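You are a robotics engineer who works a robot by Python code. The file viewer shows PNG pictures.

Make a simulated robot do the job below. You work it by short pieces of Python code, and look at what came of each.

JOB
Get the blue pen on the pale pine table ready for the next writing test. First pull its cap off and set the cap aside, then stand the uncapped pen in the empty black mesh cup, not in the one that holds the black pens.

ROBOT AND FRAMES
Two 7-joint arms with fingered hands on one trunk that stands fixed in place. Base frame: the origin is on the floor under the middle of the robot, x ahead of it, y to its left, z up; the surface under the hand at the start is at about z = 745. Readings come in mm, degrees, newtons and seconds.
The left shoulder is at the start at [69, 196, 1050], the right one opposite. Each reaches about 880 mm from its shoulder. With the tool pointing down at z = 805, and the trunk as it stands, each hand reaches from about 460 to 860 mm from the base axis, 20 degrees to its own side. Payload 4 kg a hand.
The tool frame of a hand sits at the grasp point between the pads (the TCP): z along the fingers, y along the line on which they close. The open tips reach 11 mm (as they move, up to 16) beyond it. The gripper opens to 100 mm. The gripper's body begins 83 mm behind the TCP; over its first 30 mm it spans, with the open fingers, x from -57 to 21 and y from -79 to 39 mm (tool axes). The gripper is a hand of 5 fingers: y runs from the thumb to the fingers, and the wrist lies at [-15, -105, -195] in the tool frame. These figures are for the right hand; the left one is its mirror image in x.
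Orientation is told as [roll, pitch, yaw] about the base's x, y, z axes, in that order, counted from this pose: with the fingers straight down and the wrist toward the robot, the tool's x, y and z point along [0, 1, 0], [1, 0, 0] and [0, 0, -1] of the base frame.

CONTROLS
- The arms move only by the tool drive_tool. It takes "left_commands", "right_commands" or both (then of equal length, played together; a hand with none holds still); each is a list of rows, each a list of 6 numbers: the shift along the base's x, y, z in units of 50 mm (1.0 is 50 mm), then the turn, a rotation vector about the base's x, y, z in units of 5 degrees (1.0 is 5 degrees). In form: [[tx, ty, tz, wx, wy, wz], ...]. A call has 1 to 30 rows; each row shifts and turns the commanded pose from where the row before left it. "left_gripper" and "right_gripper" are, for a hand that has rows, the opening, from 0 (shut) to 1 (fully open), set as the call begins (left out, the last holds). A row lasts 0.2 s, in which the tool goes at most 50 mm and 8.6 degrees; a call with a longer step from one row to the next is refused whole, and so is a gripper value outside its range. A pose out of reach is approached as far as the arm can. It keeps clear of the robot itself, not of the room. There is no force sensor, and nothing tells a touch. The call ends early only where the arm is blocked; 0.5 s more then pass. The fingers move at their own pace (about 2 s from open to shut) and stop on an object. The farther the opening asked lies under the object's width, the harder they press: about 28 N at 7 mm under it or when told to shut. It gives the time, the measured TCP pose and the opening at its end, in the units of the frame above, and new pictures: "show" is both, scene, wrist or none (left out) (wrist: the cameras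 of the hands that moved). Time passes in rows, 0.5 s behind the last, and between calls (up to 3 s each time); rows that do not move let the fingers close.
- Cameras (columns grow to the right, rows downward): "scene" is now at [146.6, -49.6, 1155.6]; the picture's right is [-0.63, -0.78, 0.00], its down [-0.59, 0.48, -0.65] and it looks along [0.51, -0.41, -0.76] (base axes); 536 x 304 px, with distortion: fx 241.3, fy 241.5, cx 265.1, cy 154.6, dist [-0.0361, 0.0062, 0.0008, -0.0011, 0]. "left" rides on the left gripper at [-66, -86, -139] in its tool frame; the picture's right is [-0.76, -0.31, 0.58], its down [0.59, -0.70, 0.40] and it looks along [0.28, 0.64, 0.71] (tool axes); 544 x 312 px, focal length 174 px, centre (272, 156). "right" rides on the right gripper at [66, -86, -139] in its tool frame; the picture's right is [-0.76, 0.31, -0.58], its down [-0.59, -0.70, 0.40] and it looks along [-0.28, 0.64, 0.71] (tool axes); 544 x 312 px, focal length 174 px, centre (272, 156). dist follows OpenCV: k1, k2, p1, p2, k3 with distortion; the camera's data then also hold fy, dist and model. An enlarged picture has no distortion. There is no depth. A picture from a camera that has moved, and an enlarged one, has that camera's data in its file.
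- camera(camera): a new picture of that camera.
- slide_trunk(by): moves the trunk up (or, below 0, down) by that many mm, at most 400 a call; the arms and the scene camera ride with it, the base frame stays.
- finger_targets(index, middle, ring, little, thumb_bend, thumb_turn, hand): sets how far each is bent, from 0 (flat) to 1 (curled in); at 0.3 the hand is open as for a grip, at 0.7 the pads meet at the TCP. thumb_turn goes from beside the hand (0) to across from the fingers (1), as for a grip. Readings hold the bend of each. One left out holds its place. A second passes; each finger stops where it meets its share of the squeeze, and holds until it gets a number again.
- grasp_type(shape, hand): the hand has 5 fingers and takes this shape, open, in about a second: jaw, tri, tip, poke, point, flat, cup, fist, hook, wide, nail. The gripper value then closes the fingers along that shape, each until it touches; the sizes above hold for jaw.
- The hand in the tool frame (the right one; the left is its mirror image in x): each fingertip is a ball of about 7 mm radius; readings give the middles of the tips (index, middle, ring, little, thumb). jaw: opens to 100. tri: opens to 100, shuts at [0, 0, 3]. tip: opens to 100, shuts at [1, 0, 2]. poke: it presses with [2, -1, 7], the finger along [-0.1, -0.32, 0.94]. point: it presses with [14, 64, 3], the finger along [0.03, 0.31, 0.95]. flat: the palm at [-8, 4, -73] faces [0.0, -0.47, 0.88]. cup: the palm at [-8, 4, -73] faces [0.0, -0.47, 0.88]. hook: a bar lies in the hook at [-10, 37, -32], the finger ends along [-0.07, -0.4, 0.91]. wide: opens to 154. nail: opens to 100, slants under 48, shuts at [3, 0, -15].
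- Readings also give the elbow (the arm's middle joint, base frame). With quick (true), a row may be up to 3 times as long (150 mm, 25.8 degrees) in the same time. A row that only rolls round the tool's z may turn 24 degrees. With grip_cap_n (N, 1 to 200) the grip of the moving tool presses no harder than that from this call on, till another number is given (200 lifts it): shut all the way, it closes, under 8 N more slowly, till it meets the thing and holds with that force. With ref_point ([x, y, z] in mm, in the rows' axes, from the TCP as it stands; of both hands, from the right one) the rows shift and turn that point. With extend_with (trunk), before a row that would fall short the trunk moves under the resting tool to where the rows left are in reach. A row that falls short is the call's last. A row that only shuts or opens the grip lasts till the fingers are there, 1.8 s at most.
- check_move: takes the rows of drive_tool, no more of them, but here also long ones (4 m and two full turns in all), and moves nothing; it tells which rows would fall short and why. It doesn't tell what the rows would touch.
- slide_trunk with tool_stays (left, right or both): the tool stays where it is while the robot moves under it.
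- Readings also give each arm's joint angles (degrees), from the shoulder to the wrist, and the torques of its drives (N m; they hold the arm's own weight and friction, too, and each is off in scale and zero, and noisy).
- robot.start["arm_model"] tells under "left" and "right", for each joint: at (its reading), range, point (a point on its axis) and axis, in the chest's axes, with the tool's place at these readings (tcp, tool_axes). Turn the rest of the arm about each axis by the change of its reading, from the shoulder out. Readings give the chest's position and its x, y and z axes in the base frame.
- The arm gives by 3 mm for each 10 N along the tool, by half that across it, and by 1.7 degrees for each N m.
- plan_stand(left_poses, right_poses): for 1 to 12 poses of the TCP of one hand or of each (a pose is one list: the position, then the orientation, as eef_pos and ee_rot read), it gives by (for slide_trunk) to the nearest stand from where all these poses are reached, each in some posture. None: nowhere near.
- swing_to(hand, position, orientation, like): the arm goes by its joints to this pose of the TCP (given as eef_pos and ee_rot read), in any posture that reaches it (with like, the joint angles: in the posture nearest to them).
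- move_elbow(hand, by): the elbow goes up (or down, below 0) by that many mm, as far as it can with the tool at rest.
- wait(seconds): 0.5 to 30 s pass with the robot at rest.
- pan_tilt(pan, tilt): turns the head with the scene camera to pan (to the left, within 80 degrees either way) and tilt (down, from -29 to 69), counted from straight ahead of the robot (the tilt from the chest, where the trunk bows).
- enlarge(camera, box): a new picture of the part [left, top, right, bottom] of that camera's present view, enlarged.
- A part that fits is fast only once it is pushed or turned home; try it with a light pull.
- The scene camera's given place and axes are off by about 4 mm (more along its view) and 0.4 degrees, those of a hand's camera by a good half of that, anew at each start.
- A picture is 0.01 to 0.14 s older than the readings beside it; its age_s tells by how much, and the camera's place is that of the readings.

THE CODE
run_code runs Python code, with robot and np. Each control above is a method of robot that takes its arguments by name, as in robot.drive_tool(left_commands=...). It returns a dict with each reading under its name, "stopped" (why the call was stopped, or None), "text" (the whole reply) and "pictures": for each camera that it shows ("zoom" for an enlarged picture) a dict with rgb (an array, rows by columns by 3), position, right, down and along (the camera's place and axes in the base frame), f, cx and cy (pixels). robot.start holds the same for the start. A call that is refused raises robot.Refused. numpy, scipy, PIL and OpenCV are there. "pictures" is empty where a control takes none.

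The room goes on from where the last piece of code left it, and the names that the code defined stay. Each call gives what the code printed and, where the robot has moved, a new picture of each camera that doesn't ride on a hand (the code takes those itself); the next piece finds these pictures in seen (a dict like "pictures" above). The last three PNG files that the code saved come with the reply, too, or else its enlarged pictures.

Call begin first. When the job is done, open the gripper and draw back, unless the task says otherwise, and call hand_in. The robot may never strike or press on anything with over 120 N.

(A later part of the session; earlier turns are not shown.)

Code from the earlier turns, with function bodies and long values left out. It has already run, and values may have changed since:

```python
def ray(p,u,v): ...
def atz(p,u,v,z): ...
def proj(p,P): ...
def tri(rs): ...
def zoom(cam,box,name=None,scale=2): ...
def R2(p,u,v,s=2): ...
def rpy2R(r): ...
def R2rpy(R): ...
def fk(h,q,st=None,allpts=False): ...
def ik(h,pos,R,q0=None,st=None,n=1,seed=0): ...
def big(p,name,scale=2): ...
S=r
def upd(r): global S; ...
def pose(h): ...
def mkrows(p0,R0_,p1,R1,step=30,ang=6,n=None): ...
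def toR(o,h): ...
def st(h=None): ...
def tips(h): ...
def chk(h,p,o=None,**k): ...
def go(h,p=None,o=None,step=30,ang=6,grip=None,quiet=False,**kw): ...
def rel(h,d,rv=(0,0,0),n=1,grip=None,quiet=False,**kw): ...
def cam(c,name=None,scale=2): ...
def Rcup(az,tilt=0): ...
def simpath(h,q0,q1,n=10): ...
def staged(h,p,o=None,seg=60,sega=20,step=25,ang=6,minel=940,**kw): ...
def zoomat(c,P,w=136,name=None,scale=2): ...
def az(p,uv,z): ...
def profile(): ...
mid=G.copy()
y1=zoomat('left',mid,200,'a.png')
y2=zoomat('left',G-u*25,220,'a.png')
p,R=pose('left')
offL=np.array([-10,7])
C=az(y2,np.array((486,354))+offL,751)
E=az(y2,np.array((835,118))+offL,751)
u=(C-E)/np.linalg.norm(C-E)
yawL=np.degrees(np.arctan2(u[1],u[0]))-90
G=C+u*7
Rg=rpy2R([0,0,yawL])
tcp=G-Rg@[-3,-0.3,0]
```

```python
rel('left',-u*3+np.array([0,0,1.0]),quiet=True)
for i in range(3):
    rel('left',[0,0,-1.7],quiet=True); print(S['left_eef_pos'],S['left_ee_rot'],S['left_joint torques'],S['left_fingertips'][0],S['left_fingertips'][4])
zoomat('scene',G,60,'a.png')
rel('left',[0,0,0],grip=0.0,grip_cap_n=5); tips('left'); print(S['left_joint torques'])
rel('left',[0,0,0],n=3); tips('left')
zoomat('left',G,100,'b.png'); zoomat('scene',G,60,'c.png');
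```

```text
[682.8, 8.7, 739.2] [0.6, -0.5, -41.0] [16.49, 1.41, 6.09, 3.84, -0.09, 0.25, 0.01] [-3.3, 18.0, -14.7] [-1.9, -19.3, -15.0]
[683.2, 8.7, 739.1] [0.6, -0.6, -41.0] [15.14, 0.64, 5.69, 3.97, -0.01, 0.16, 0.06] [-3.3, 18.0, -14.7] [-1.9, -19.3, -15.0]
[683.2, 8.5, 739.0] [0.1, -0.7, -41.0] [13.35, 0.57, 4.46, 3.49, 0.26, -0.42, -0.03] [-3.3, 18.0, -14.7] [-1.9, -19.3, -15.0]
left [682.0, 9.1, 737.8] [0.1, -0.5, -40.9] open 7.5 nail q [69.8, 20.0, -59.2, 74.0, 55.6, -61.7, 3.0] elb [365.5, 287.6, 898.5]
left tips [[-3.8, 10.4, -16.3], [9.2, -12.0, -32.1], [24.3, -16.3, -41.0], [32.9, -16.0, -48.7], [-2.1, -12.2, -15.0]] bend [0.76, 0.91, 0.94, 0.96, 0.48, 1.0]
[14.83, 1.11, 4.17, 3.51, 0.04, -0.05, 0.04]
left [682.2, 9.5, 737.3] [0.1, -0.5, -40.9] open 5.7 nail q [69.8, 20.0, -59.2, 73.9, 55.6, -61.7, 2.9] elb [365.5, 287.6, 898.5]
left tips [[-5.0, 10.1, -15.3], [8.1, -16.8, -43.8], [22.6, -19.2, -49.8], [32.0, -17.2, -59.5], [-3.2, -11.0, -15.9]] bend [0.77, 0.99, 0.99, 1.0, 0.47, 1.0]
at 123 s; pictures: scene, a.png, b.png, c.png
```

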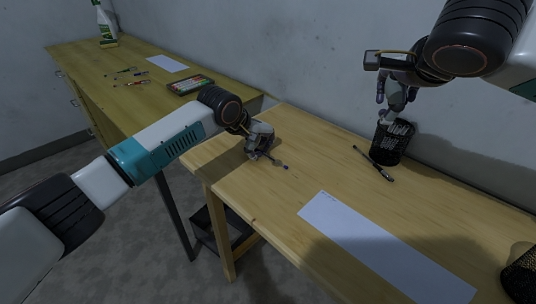

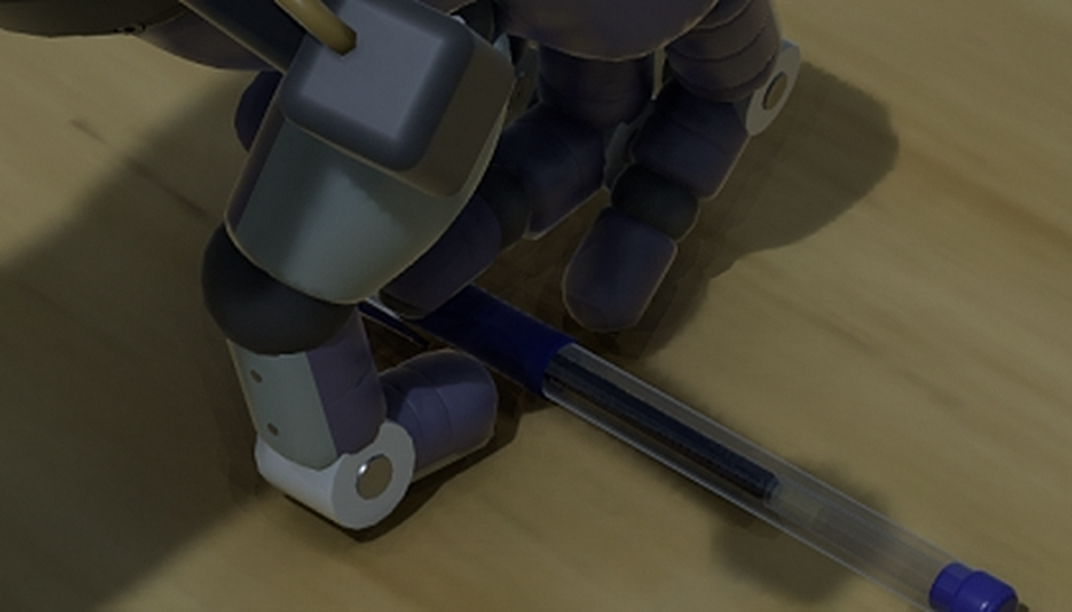

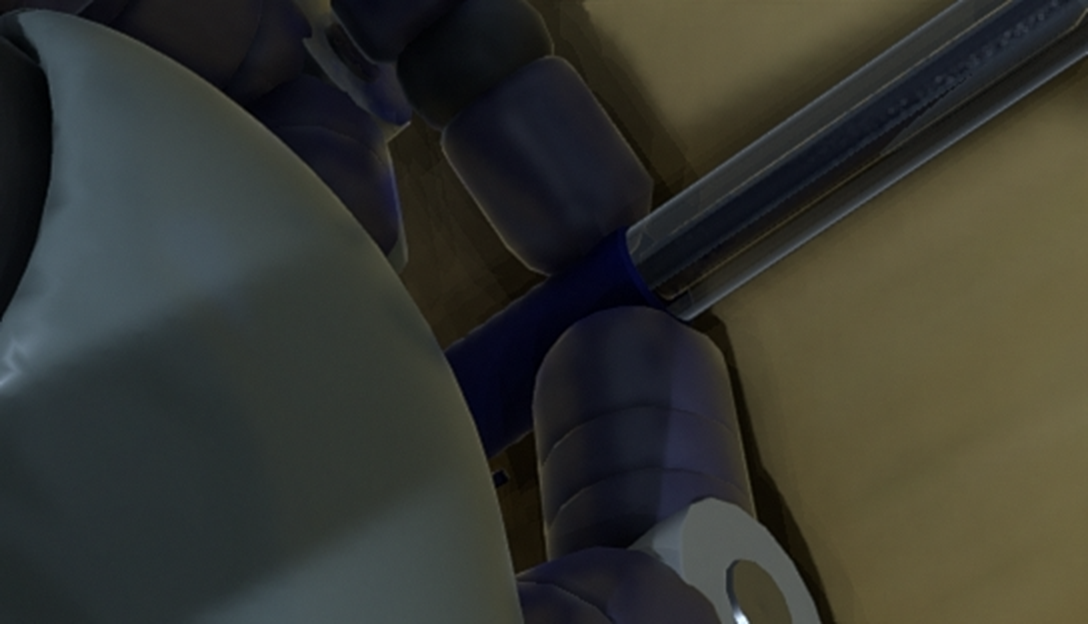

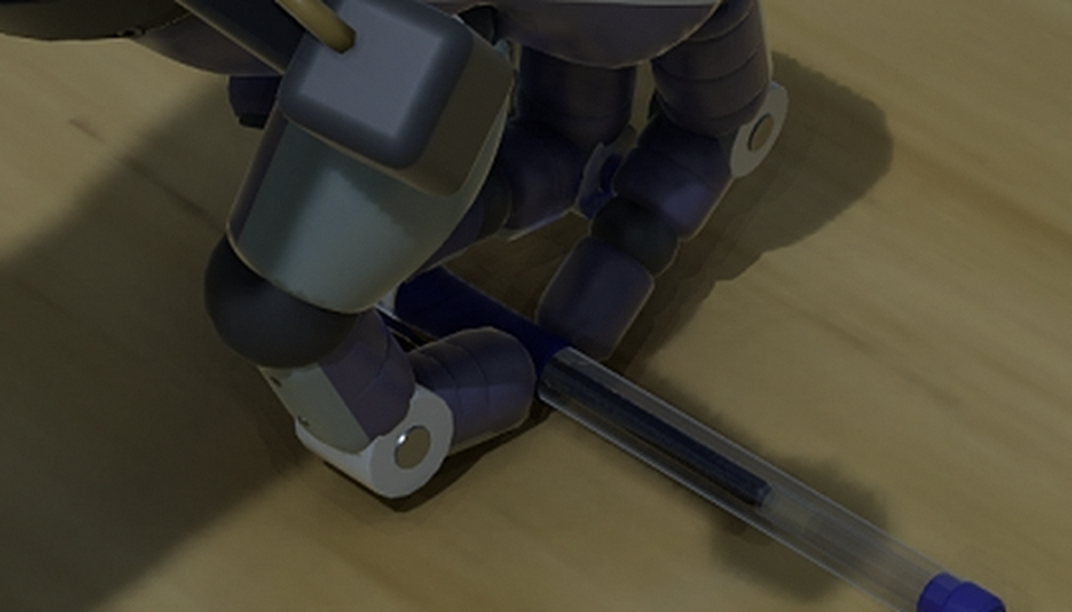

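```python
rel('left',[0,0,16],n=3); tips('left')
p,R=pose('left')
zoomat('left',p+R@[-25,0,-15],200,'b.png'); zoomat('scene',p+R@[-10,0,-15],90,'c.png');
```

```text
left [682.3, 8.6, 748.6] [0.2, -0.2, -41.0] open 4.8 nail q [70.8, 20.0, -58.8, 74.6, 56.0, -63.2, 3.2] elb [367.8, 289.5, 901.2]
left tips [[-4.8, 10.4, -14.9], [7.6, -16.2, -46.0], [23.4, -19.9, -53.0], [32.1, -17.1, -61.3], [-3.5, -11.9, -15.2]] bend [0.76, 1.0, 1.0, 1.0, 0.47, 1.0]
at 124 s; pictures: scene, b.png, c.png
```

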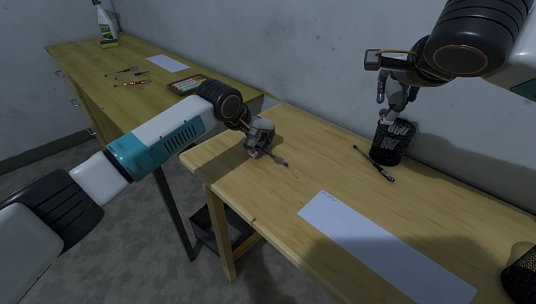

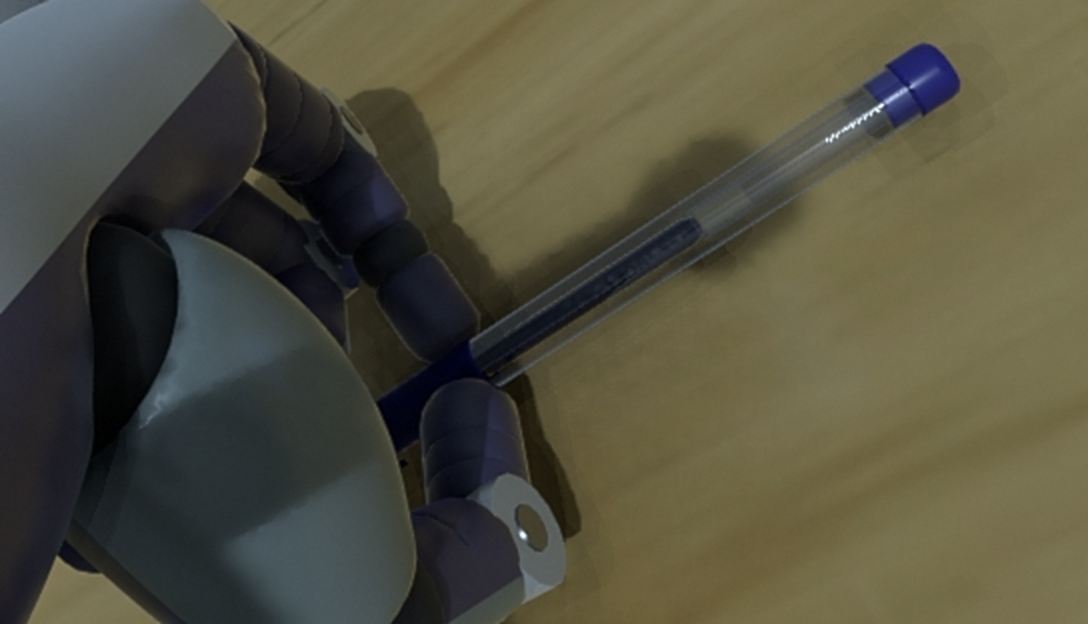

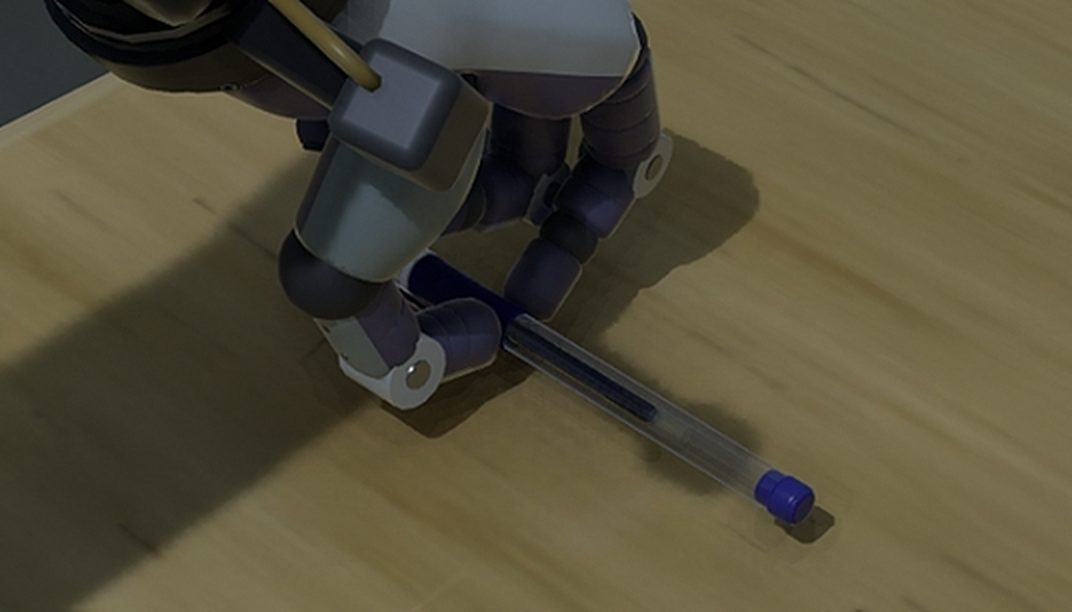

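```python
rel('left',[0,0,32],n=4); rel('left',[0,0,0],n=5); tips('left')
p,R=pose('left')
zoomat('left',p+R@[-25,0,-15],200,'b.png')
PL=np.array([630,0,880.]); RL=rpy2R([0,-60,-10])
chk('left',PL,RL)
print(ik('left',PL,RL,S['left_joint angles'])[0])
PR=PL+RL@[-67,0,-12.5]
for pit in (0,10):
    print(PR,ik('right',PR,rpy2R([0,pit,-10]),S['right_joint angles'])[0])
```

```text
left [682.4, 9.7, 781.3] [0.1, -0.3, -41.0] open 4.8 nail q [73.0, 20.5, -57.7, 76.5, 57.0, -66.7, 4.3] elb [371.0, 290.0, 915.8]
left [682.5, 10.1, 780.9] [0.0, -0.1, -41.0] open 4.8 nail q [73.6, 20.9, -58.9, 76.3, 57.8, -65.8, 4.7] elb [372.2, 294.2, 918.5]
left tips [[-4.8, 10.4, -14.9], [7.6, -16.2, -46.0], [23.4, -19.9, -53.0], [32.1, -17.1, -61.3], [-3.5, -11.9, -15.2]] bend [0.76, 1.0, 1.0, 1.0, 0.47, 1.0]
every row is in reach
left fingertips at the last pose, as now bent (base frame): [[621.0, -4.0, 897.0], [584.0, 16.0, 890.0], [579.0, 32.0, 890.0], [575.0, 42.0, 897.0], [611.0, 0.0, 879.0]]
(np.float64(0.0), array([ 40.1,  22.5, -49.8, 114.7, -38.7, -51.8,  65.1]), array([252.6, 305.6, 779.5]))
[607.7 -64.1 886.2] (np.float64(0.0), array([105.4,  32. , -92.3, 104.2,  58.3, -84.9,  83.9]), array([ 374.9, -352.6, 1080.7]))
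[607.7 -64.1 886.2] (np.float64(0.0), array([109.4,  30.1, -95.8,  96.1,  72.1, -82. ,  77.7]), array([ 377.2, -342.3, 1101.1]))
at 126 s; pictures: scene, b.png
```

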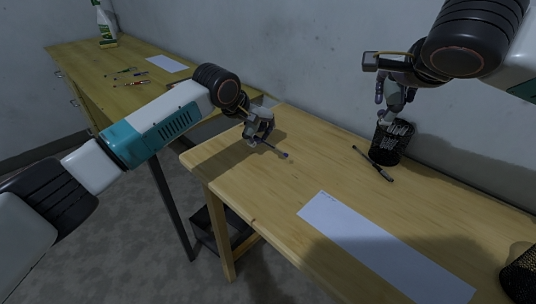

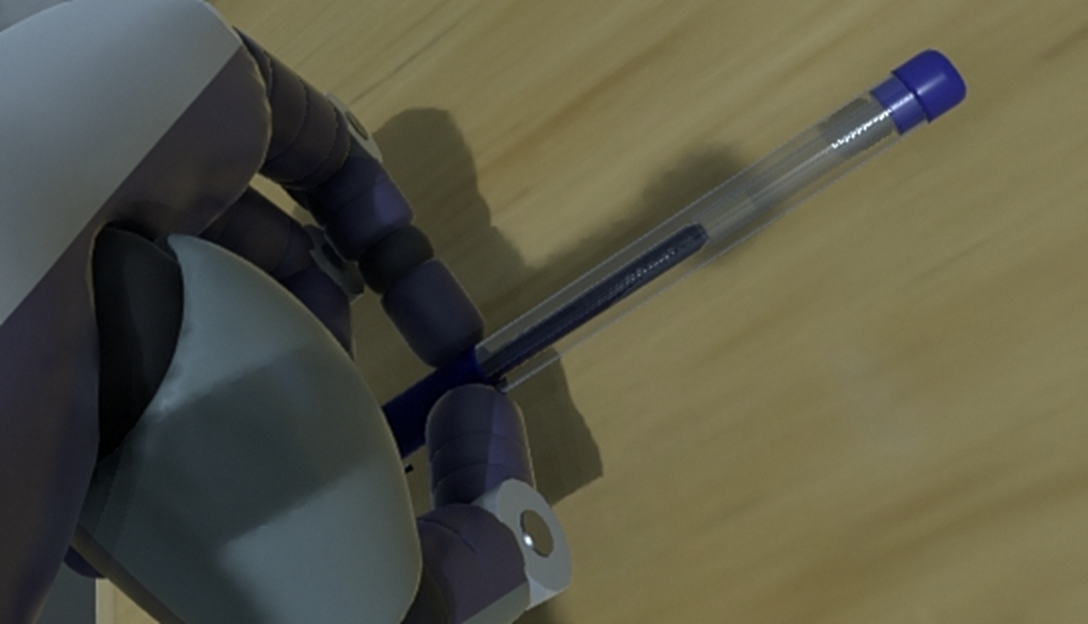

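```python
staged('left',[660,5,830],[0,-15,-30],minel=740,step=15,ang=4)
PL=np.array([640,-5,850.]); RL=rpy2R([0,-60,-10])
staged('left',PL,RL,minel=700,step=15,ang=4); tips('left')
upd(robot.grasp_type(shape='tri',hand='right'))
rel('right',[0,0,0],grip=0.35,quiet=True,grip_cap_n=12)
p,R=pose('left'); PR=p+R@[-67,0,-12.5]
Rr=rpy2R([0,5,-10])
staged('right',PR+Rr@[-50,0,-60],Rr)
w1=zoomat('left',p+R@[-45,0,-13],200,'a.png'); w2=zoomat('right',p+R@[-35,0,-13],160,'b.png'); w3=zoomat('scene',p+R@[-25,0,-13],100,'c.png')
```

```text
left [659.6, 5.8, 830.1] [-0.1, -15.2, -30.2] open 4.8 nail q [67.2, 27.4, -55.0, 97.8, 39.3, -63.0, 28.1] elb [347.3, 333.2, 894.9]
left [639.5, -2.2, 849.4] [0.4, -59.6, -10.4] open 4.7 nail q [35.1, 18.6, -45.6, 110.2, -42.7, -45.1, 64.3] elb [232.5, 287.0, 758.5]
left tips [[-4.6, 8.4, -15.8], [7.6, -16.2, -46.0], [23.4, -19.9, -53.0], [32.1, -17.1, -61.3], [-3.5, -11.9, -15.2]] bend [0.77, 1.0, 1.0, 1.0, 0.47, 1.0]
right [610.3, -118.3, 915.0] [0.1, 4.7, -10.1] open 35.1 tri q [93.3, 36.5, -70.8, 101.9, 57.1, -95.5, 68.2] elb [360.3, -376.9, 1031.8]
at 138 s; pictures: scene, a.png, b.png, c.png
```

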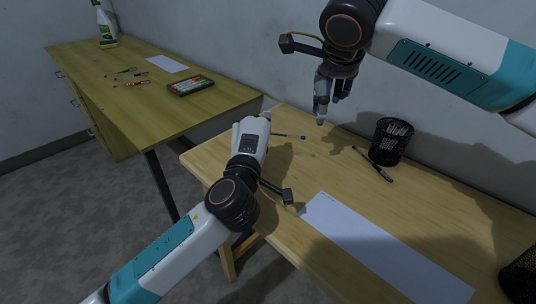

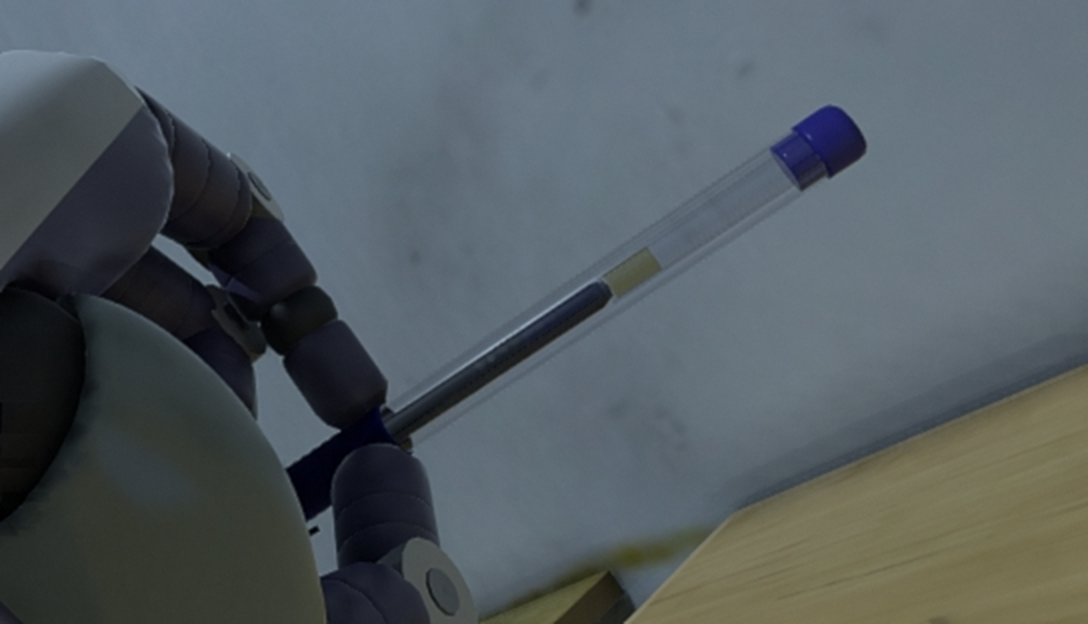

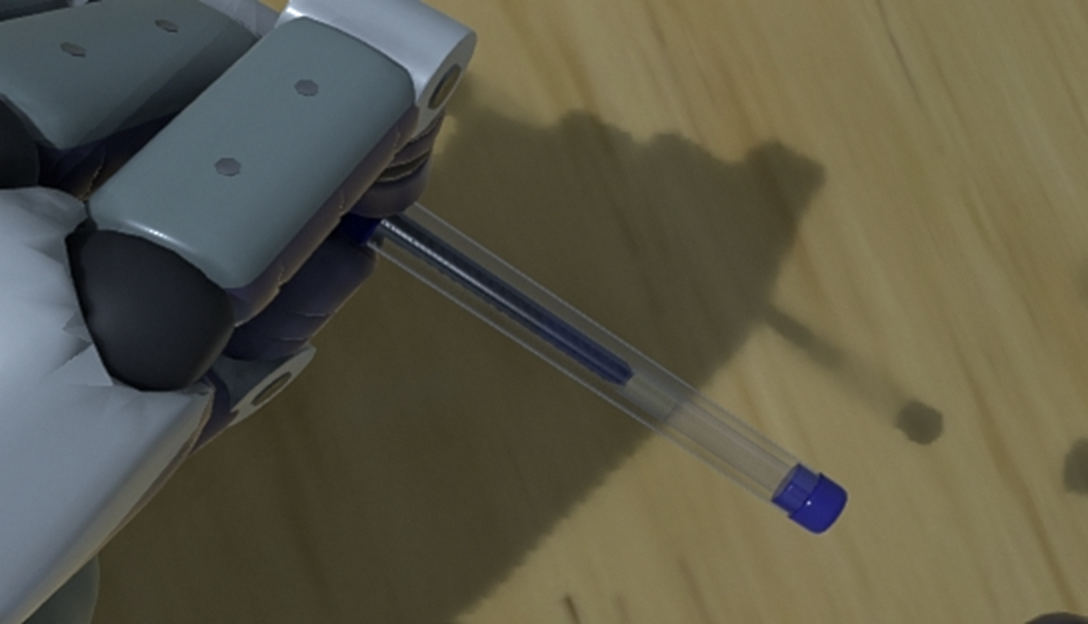

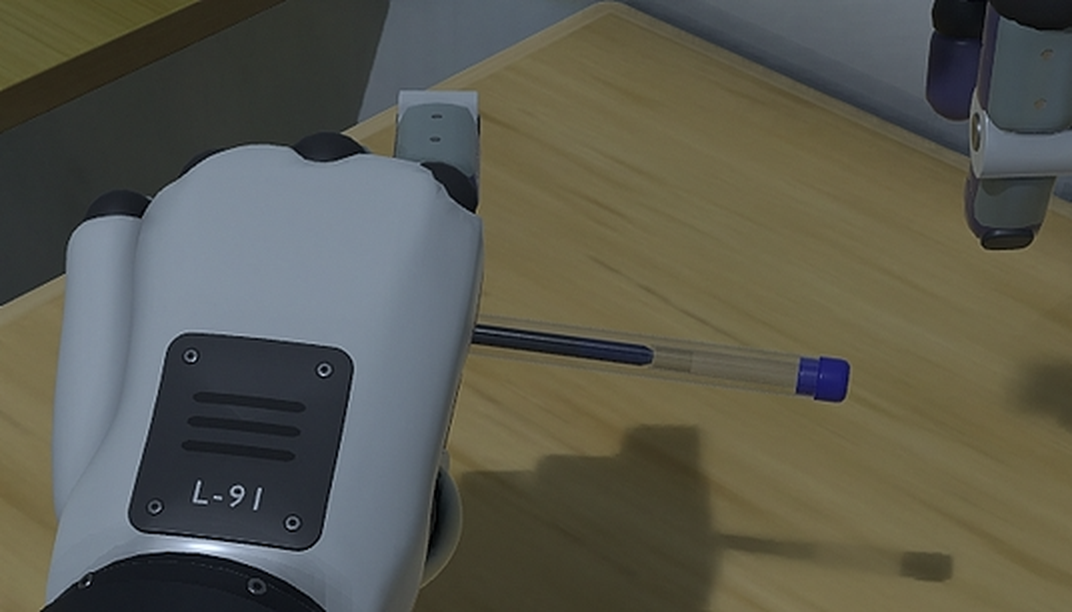

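```python
def corr(z,uv,c):
    o={'left':np.array([10,-7])/860,'right':np.array([-4,5])/945,'scene':np.zeros(2)}[c]*z['f']*2
    return R2(z,*(np.array(uv)-o))
F={'grip':[(398,428),(390,222)],'ink':[(606,290),(628,377)],'plug':[(815,151),(805,497)]}
X={}
for n,(a,b) in F.items():
    X[n],e=tri([corr(w1,a,'left'),corr(w2,b,'right')]); print(n,X[n],e,'left tool',R.T@(X[n]-p))
print(tri([corr(w1,(815,151),'left'),corr(w2,(805,497),'right'),R2(w3,818,379)]))
ax=X['grip']-X['plug']; print(np.linalg.norm(ax)); ax/=np.linalg.norm(ax); print(ax*100)
def frame(x,zhint):
    z=np.array(zhint)-x*(np.array(zhint)@x); z/=np.linalg.norm(z); return np.c_[x,np.cross(z,x),z]
Rr=frame(ax,rpy2R([0,5,-10])[:,2]); print(R2rpy(Rr))
Gp=X['plug']+ax*18
tgt=Gp-Rr@[0,-0.5,1.5]; print(tgt)
go('right',tgt+Rr@[0,0,-35],Rr,step=15)
go('right',tgt,Rr,step=8); tips('right')
w1=zoomat('left',Gp,130,'a.png'); w2=zoomat('right',Gp,120,'b.png'); w3=zoomat('scene',Gp,70,'c.png')
pr,Rr_=pose('right')
for i in (0,1,4):
    P=pr+Rr_@np.array(S['right_fingertips'][i]); print(i,proj(w1,P)*2,proj(w2,P)*2,proj(w3,P)*2)
```

```text
grip [627.3 -10.6 855.9] [1.3869797017905792, 1.3869797017905752] left tool [ -9.2   0.7 -12. ]
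ink [619.7 -52.4 854.2] [1.278973608105655, 1.2789736081056737] left tool [-51.6  -0.7 -11.1]
plug [612.6 -88.  852.6] [1.3470595015330915, 1.3470595015331581] left tool [-87.9  -2.2 -11. ]
(array([611.6, -86.8, 851.5]), [2.419818062328391, 1.647350525369424, 2.713019222887595])
78.78557042616156
[18.6 98.2  4.2]
[  2.4   5.  -10.5]
[616.5 -70.5 854.8]
right [620.6, -71.6, 889.4] [2.4, 5.2, -10.6] open 35.1 tri q [92.1, 30.8, -72.9, 98.5, 55.1, -93.3, 73.0] elb [376.9, -348.2, 1017.7]
right [617.1, -71.0, 855.2] [2.4, 5.3, -10.7] open 35.1 tri q [88.6, 31.4, -74.1, 99.5, 52.1, -91.1, 74.3] elb [373.5, -352.8, 998.6]
right tips [[9.0, 25.1, 3.9], [-8.3, 24.6, 4.5], [-22.9, -15.4, -41.2], [-33.8, -15.4, -49.1], [0.5, -26.3, 2.6]] bend [0.55, 0.56, 0.94, 0.95, 0.56, 1.0]
0 [512.9 397.8] [559.2 109.5] [501.6 241.7]
1 [648.5 316.1] [662.1 194.2] [613.1 262.8]
4 [528.4 285.7] [466.3 533.4] [529.7 413.8]
at 141 s; pictures: scene, a.png, b.png, c.png
```

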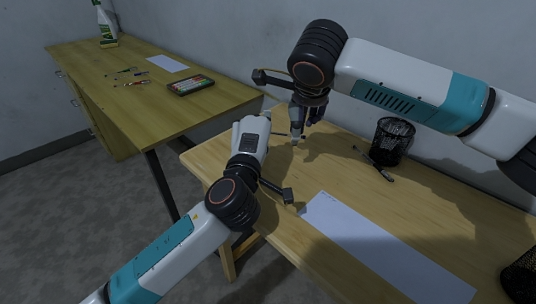

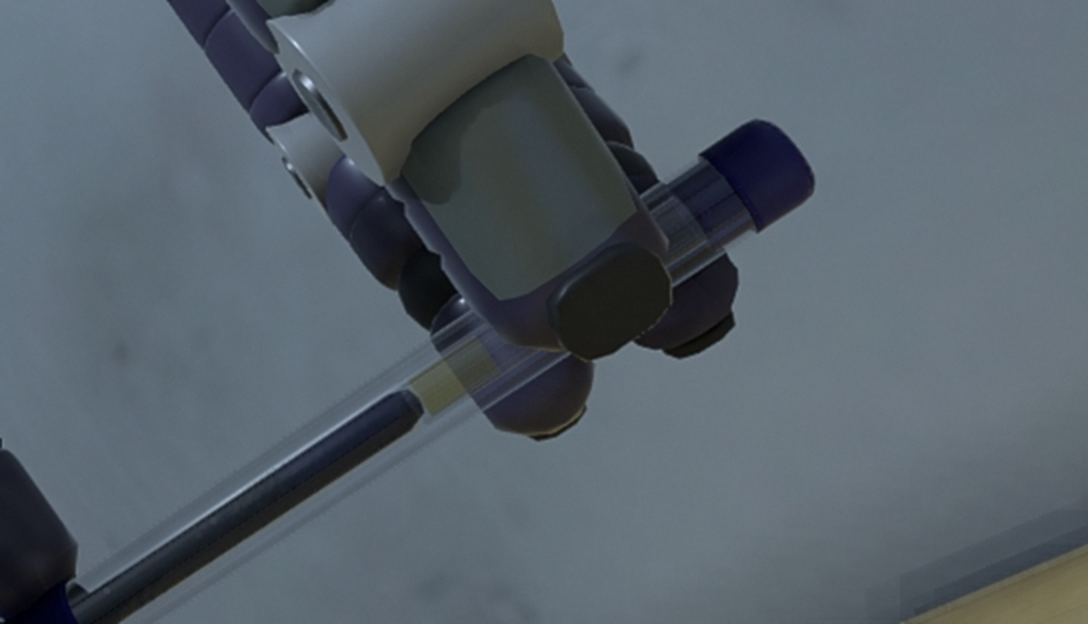

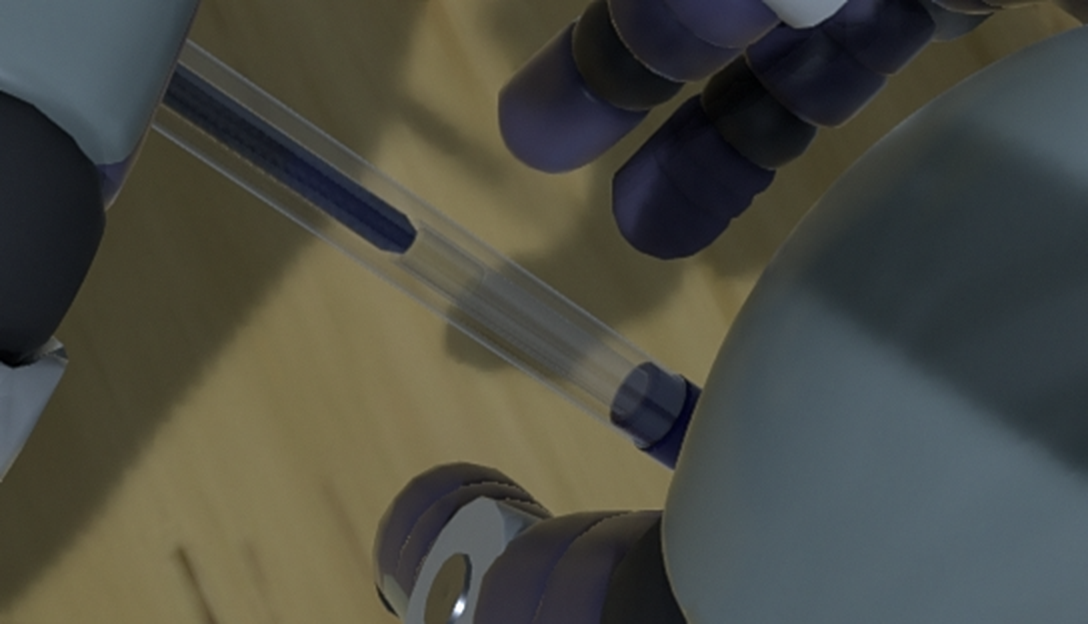

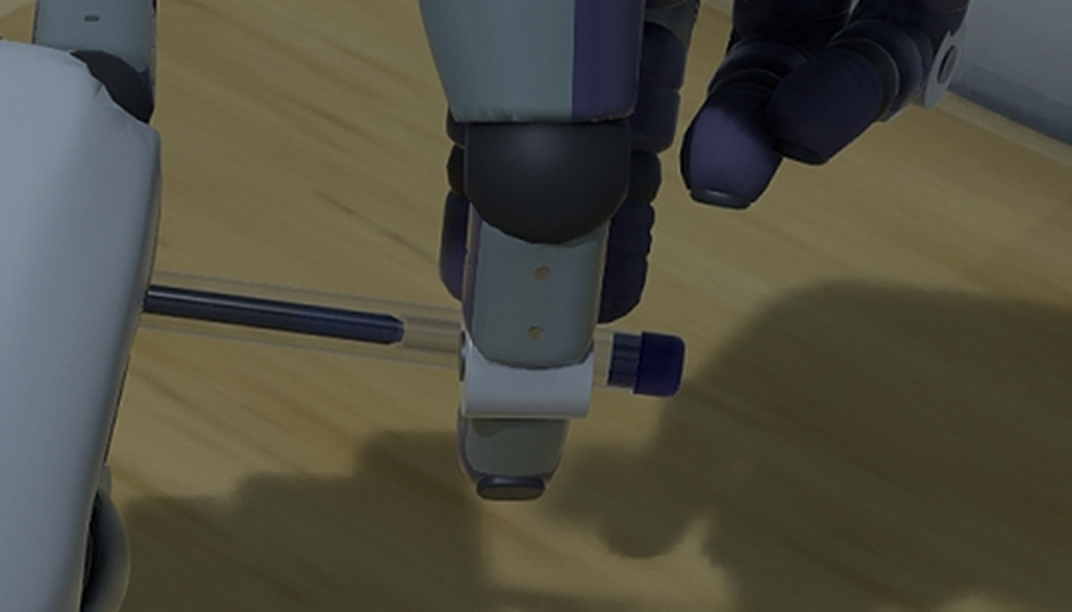

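```python
rel('right',Rr_@[0,1.0,0],quiet=True)
rel('right',[0,0,0],grip=0.16,grip_cap_n=7); tips('right')
rel('right',[0,0,0],grip=0.0,grip_cap_n=7); rel('right',[0,0,0],n=4); tips('right'); tips('left'); print(S['left_opening'])
w1=zoomat('left',Gp+ax*20,200,'a.png'); w2=zoomat('right',Gp,120,'b.png'); w3=zoomat('scene',Gp,70,'c.png')
```

```text
right [616.0, -70.3, 855.3] [2.4, 5.2, -10.6] open 17.0 tri q [88.6, 31.3, -74.1, 99.6, 52.0, -91.1, 74.3] elb [373.5, -352.8, 998.6]
right tips [[8.5, 11.9, 3.0], [-8.9, 13.6, 2.8], [-23.1, -16.7, -42.0], [-32.5, -16.8, -49.4], [-0.4, -12.4, 2.2]] bend [0.66, 0.65, 0.94, 0.96, 0.63, 1.0]
right [615.9, -70.2, 855.3] [2.4, 5.3, -10.6] open 10.6 tri q [88.6, 31.3, -74.1, 99.6, 52.0, -91.1, 74.3] elb [373.5, -352.8, 998.6]
right [615.7, -70.1, 855.2] [2.4, 5.2, -10.6] open 6.0 tri q [88.6, 31.2, -74.1, 99.5, 52.0, -91.1, 74.3] elb [373.3, -349.9, 1000.6]
right tips [[9.6, 9.0, 3.0], [-8.7, 9.3, 3.0], [-22.6, -18.3, -47.9], [-31.5, -18.4, -57.6], [-0.6, -10.6, 3.3]] bend [0.68, 0.69, 0.98, 1.0, 0.67, 1.0]
left tips [[-4.6, 8.4, -15.8], [7.6, -16.2, -46.0], [23.2, -19.1, -53.0], [32.1, -17.1, -61.3], [-2.9, -11.1, -15.9]] bend [0.77, 1.0, 1.0, 1.0, 0.47, 1.0]
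4.7
at 146 s; pictures: scene, a.png, b.png, c.png
```

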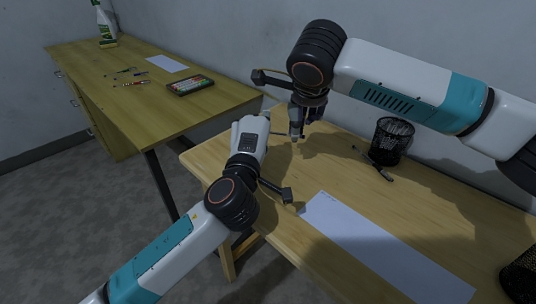

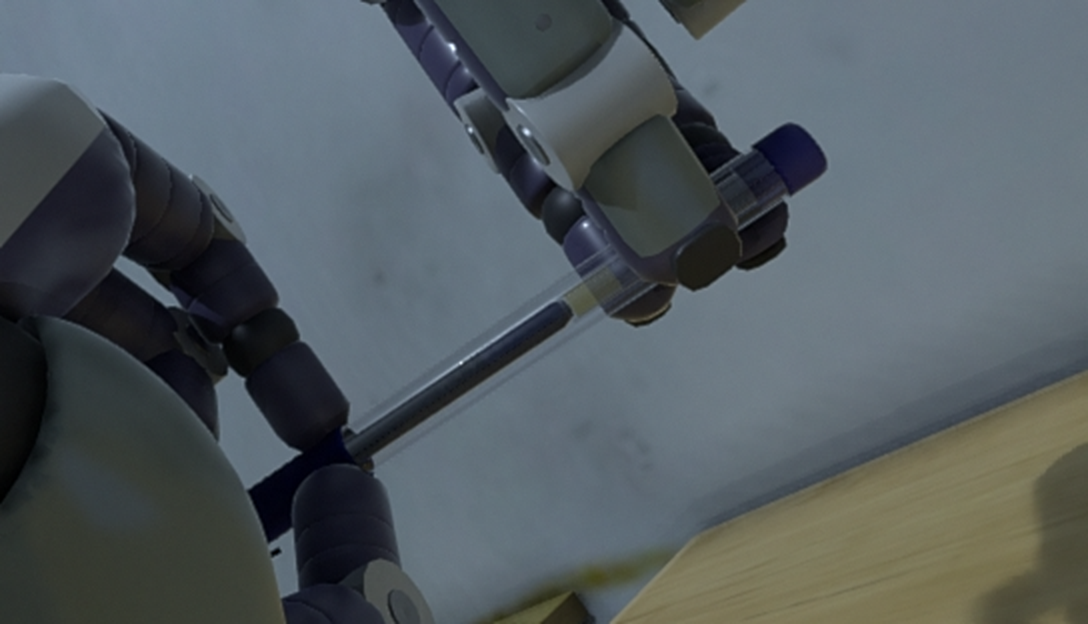

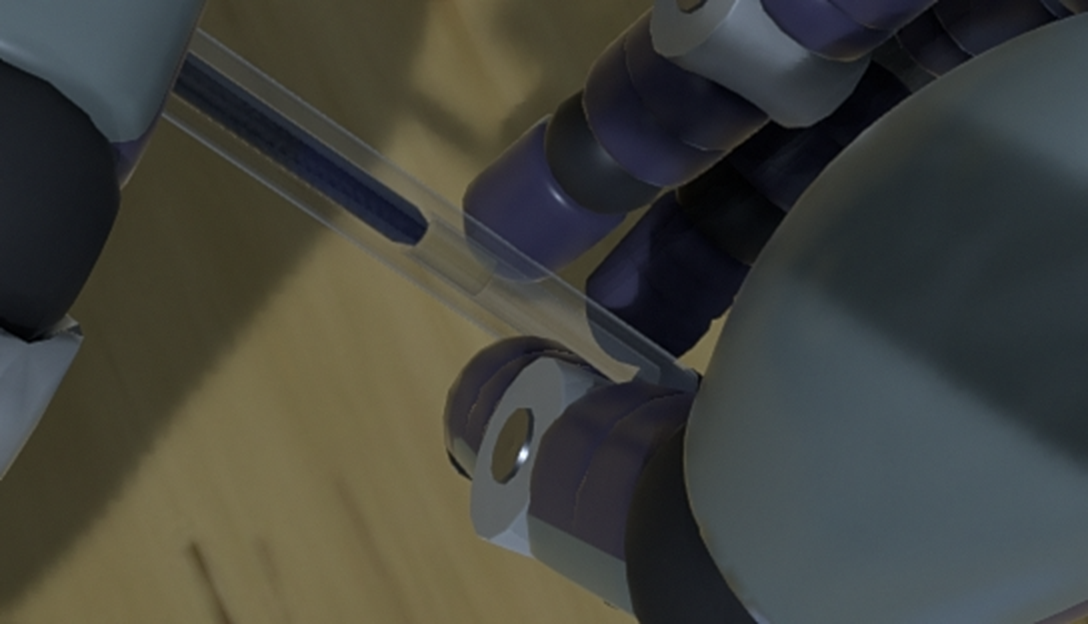

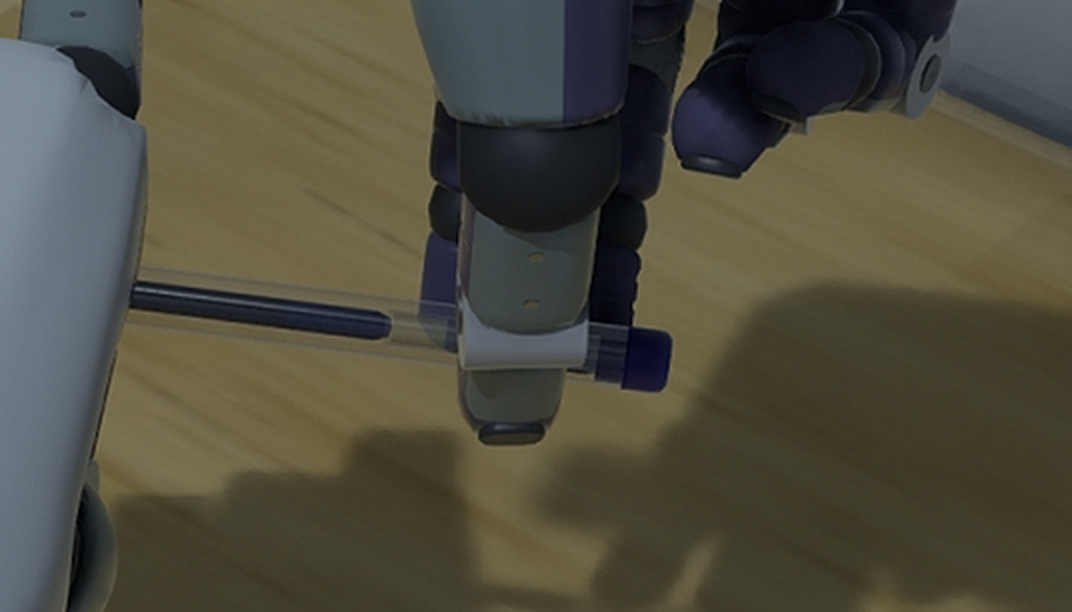

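```python
rel('right',[0,0,0],n=3,grip=0.0,grip_cap_n=15); tips('right')
rel('right',[0,0,0],n=3); tips('right')
w2=zoomat('right',Gp,120,'a.png')
if S['right_opening']>3.5:
    rel('left',[0,0,0],grip=0.32); rel('left',[0,0,0],n=2,quiet=True); tips('left'); print(S['right_opening'])
    p,R=pose('left')
    rel('left',R@[0,0,-45],n=5); print(S['right_opening'])
    w1=zoomat('left',Gp+ax*50,230,'b.png'); w3=zoomat('scene',Gp+ax*50,100,'c.png')
```

```text
right [615.5, -70.5, 855.0] [2.3, 4.9, -10.6] open 6.0 tri q [89.3, 31.6, -75.3, 99.9, 52.3, -90.4, 74.9] elb [372.4, -353.5, 1004.5]
right tips [[9.5, 8.7, 2.2], [-8.7, 9.3, 3.0], [-22.4, -19.7, -55.7], [-32.4, -17.1, -62.8], [0.0, -10.3, 2.2]] bend [0.7, 0.69, 1.0, 1.0, 0.68, 1.0]
right [615.5, -69.8, 854.9] [2.4, 4.8, -10.7] open 5.8 tri q [89.2, 31.6, -75.2, 99.9, 52.1, -90.5, 75.1] elb [372.4, -353.5, 1004.5]
right tips [[9.5, 8.7, 2.2], [-8.7, 9.3, 3.0], [-22.4, -19.7, -55.7], [-32.4, -17.1, -62.8], [-0.4, -10.2, 2.8]] bend [0.69, 0.69, 1.0, 1.0, 0.68, 1.0]
left [637.8, -4.3, 849.5] [0.4, -59.7, -10.5] open 31.9 nail q [35.2, 18.8, -46.2, 110.3, -43.0, -45.4, 64.8] elb [230.1, 286.6, 759.7]
left tips [[-2.1, 22.9, -14.5], [9.2, -12.1, -33.1], [23.2, -16.9, -41.4], [33.0, -16.0, -49.6], [-1.9, -23.8, -14.4]] bend [0.69, 0.91, 0.94, 0.96, 0.47, 1.0]
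5.5
left [599.3, 3.1, 872.0] [0.4, -59.7, -10.4] open 31.9 nail q [33.3, 21.5, -46.9, 119.9, -40.2, -51.3, 60.6] elb [217.1, 302.3, 760.3]
4.3
at 154 s; pictures: scene, a.png, b.png, c.png
```

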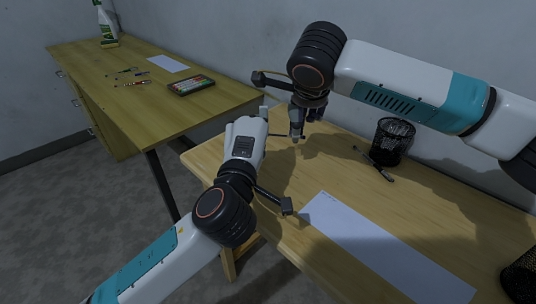

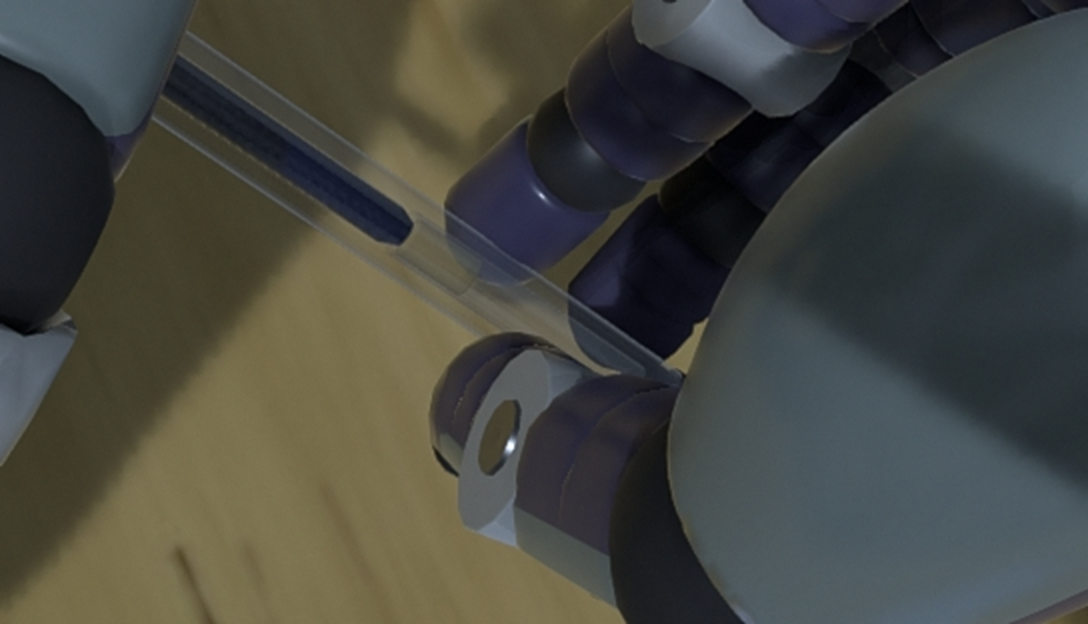

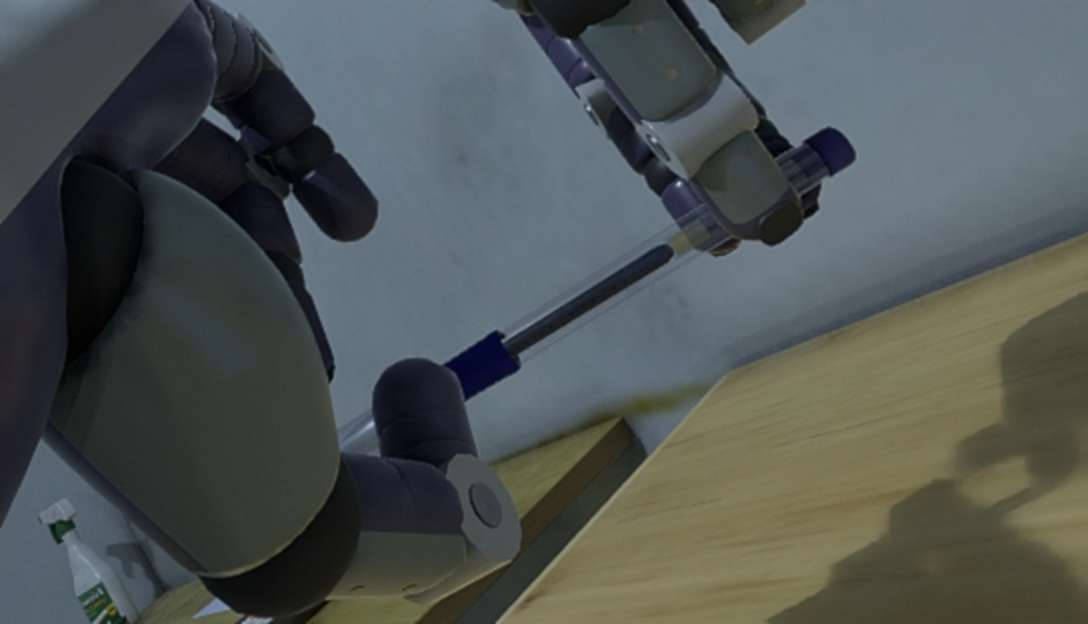

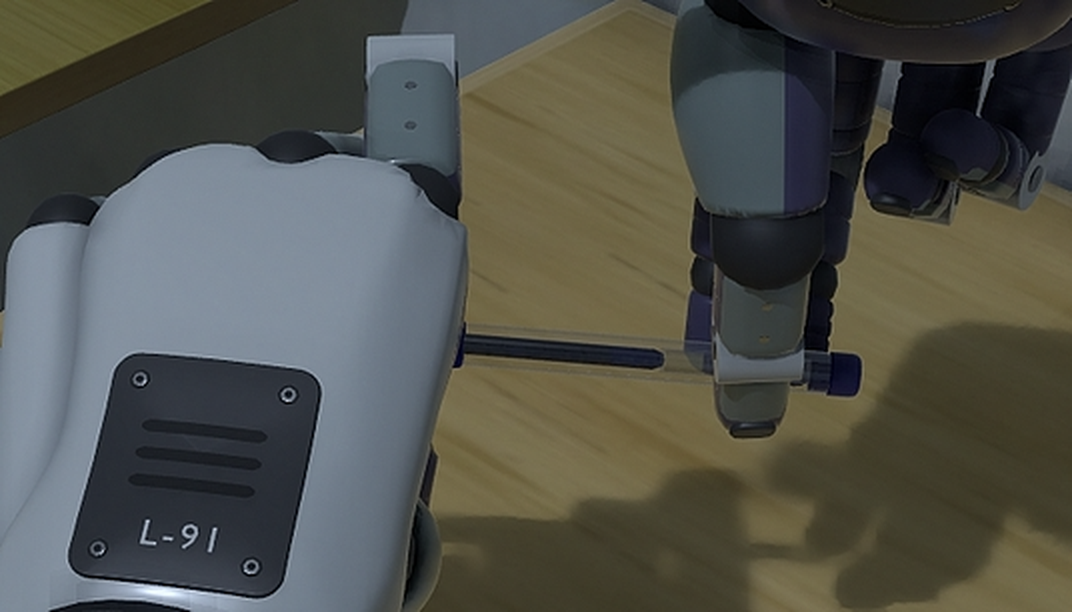

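```python
tips('right')
p,R=pose('left')
rel('left',R@[75,0,0],n=4)
upd(robot.grasp_type(shape='tri',hand='left'))
rel('left',[0,0,0],grip=0.4); tips('right'); print(S['right_opening'])
Cc=Gp+ax*108
w1=zoomat('left',Cc-ax*30,200,'a.png'); w2=zoomat('right',Gp+ax*55,290,'b.png'); w3=zoomat('scene',Gp+ax*60,100,'c.png')
```

```text
right tips [[7.7, 7.0, 2.3], [-8.7, 9.3, 3.0], [-22.4, -19.7, -55.7], [-32.4, -17.1, -62.8], [-1.6, -10.2, 3.1]] bend [0.7, 0.69, 1.0, 1.0, 0.68, 1.0]
left [611.7, 75.9, 873.6] [0.5, -60.1, -10.7] open 31.9 nail q [31.2, 32.1, -40.2, 121.8, -34.8, -44.6, 64.6] elb [203.3, 364.0, 777.5]
left [611.9, 76.1, 873.2] [0.5, -60.1, -10.6] open 39.7 tri q [31.0, 32.0, -40.1, 121.8, -35.0, -44.6, 64.6] elb [203.4, 359.5, 778.1]
right tips [[7.7, 7.0, 2.3], [-8.7, 9.3, 3.0], [-22.4, -19.7, -55.7], [-32.4, -17.1, -62.8], [0.8, -10.6, 2.2]] bend [0.7, 0.69, 1.0, 1.0, 0.68, 1.0]
4.3
at 158 s; pictures: scene, a.png, b.png, c.png
```

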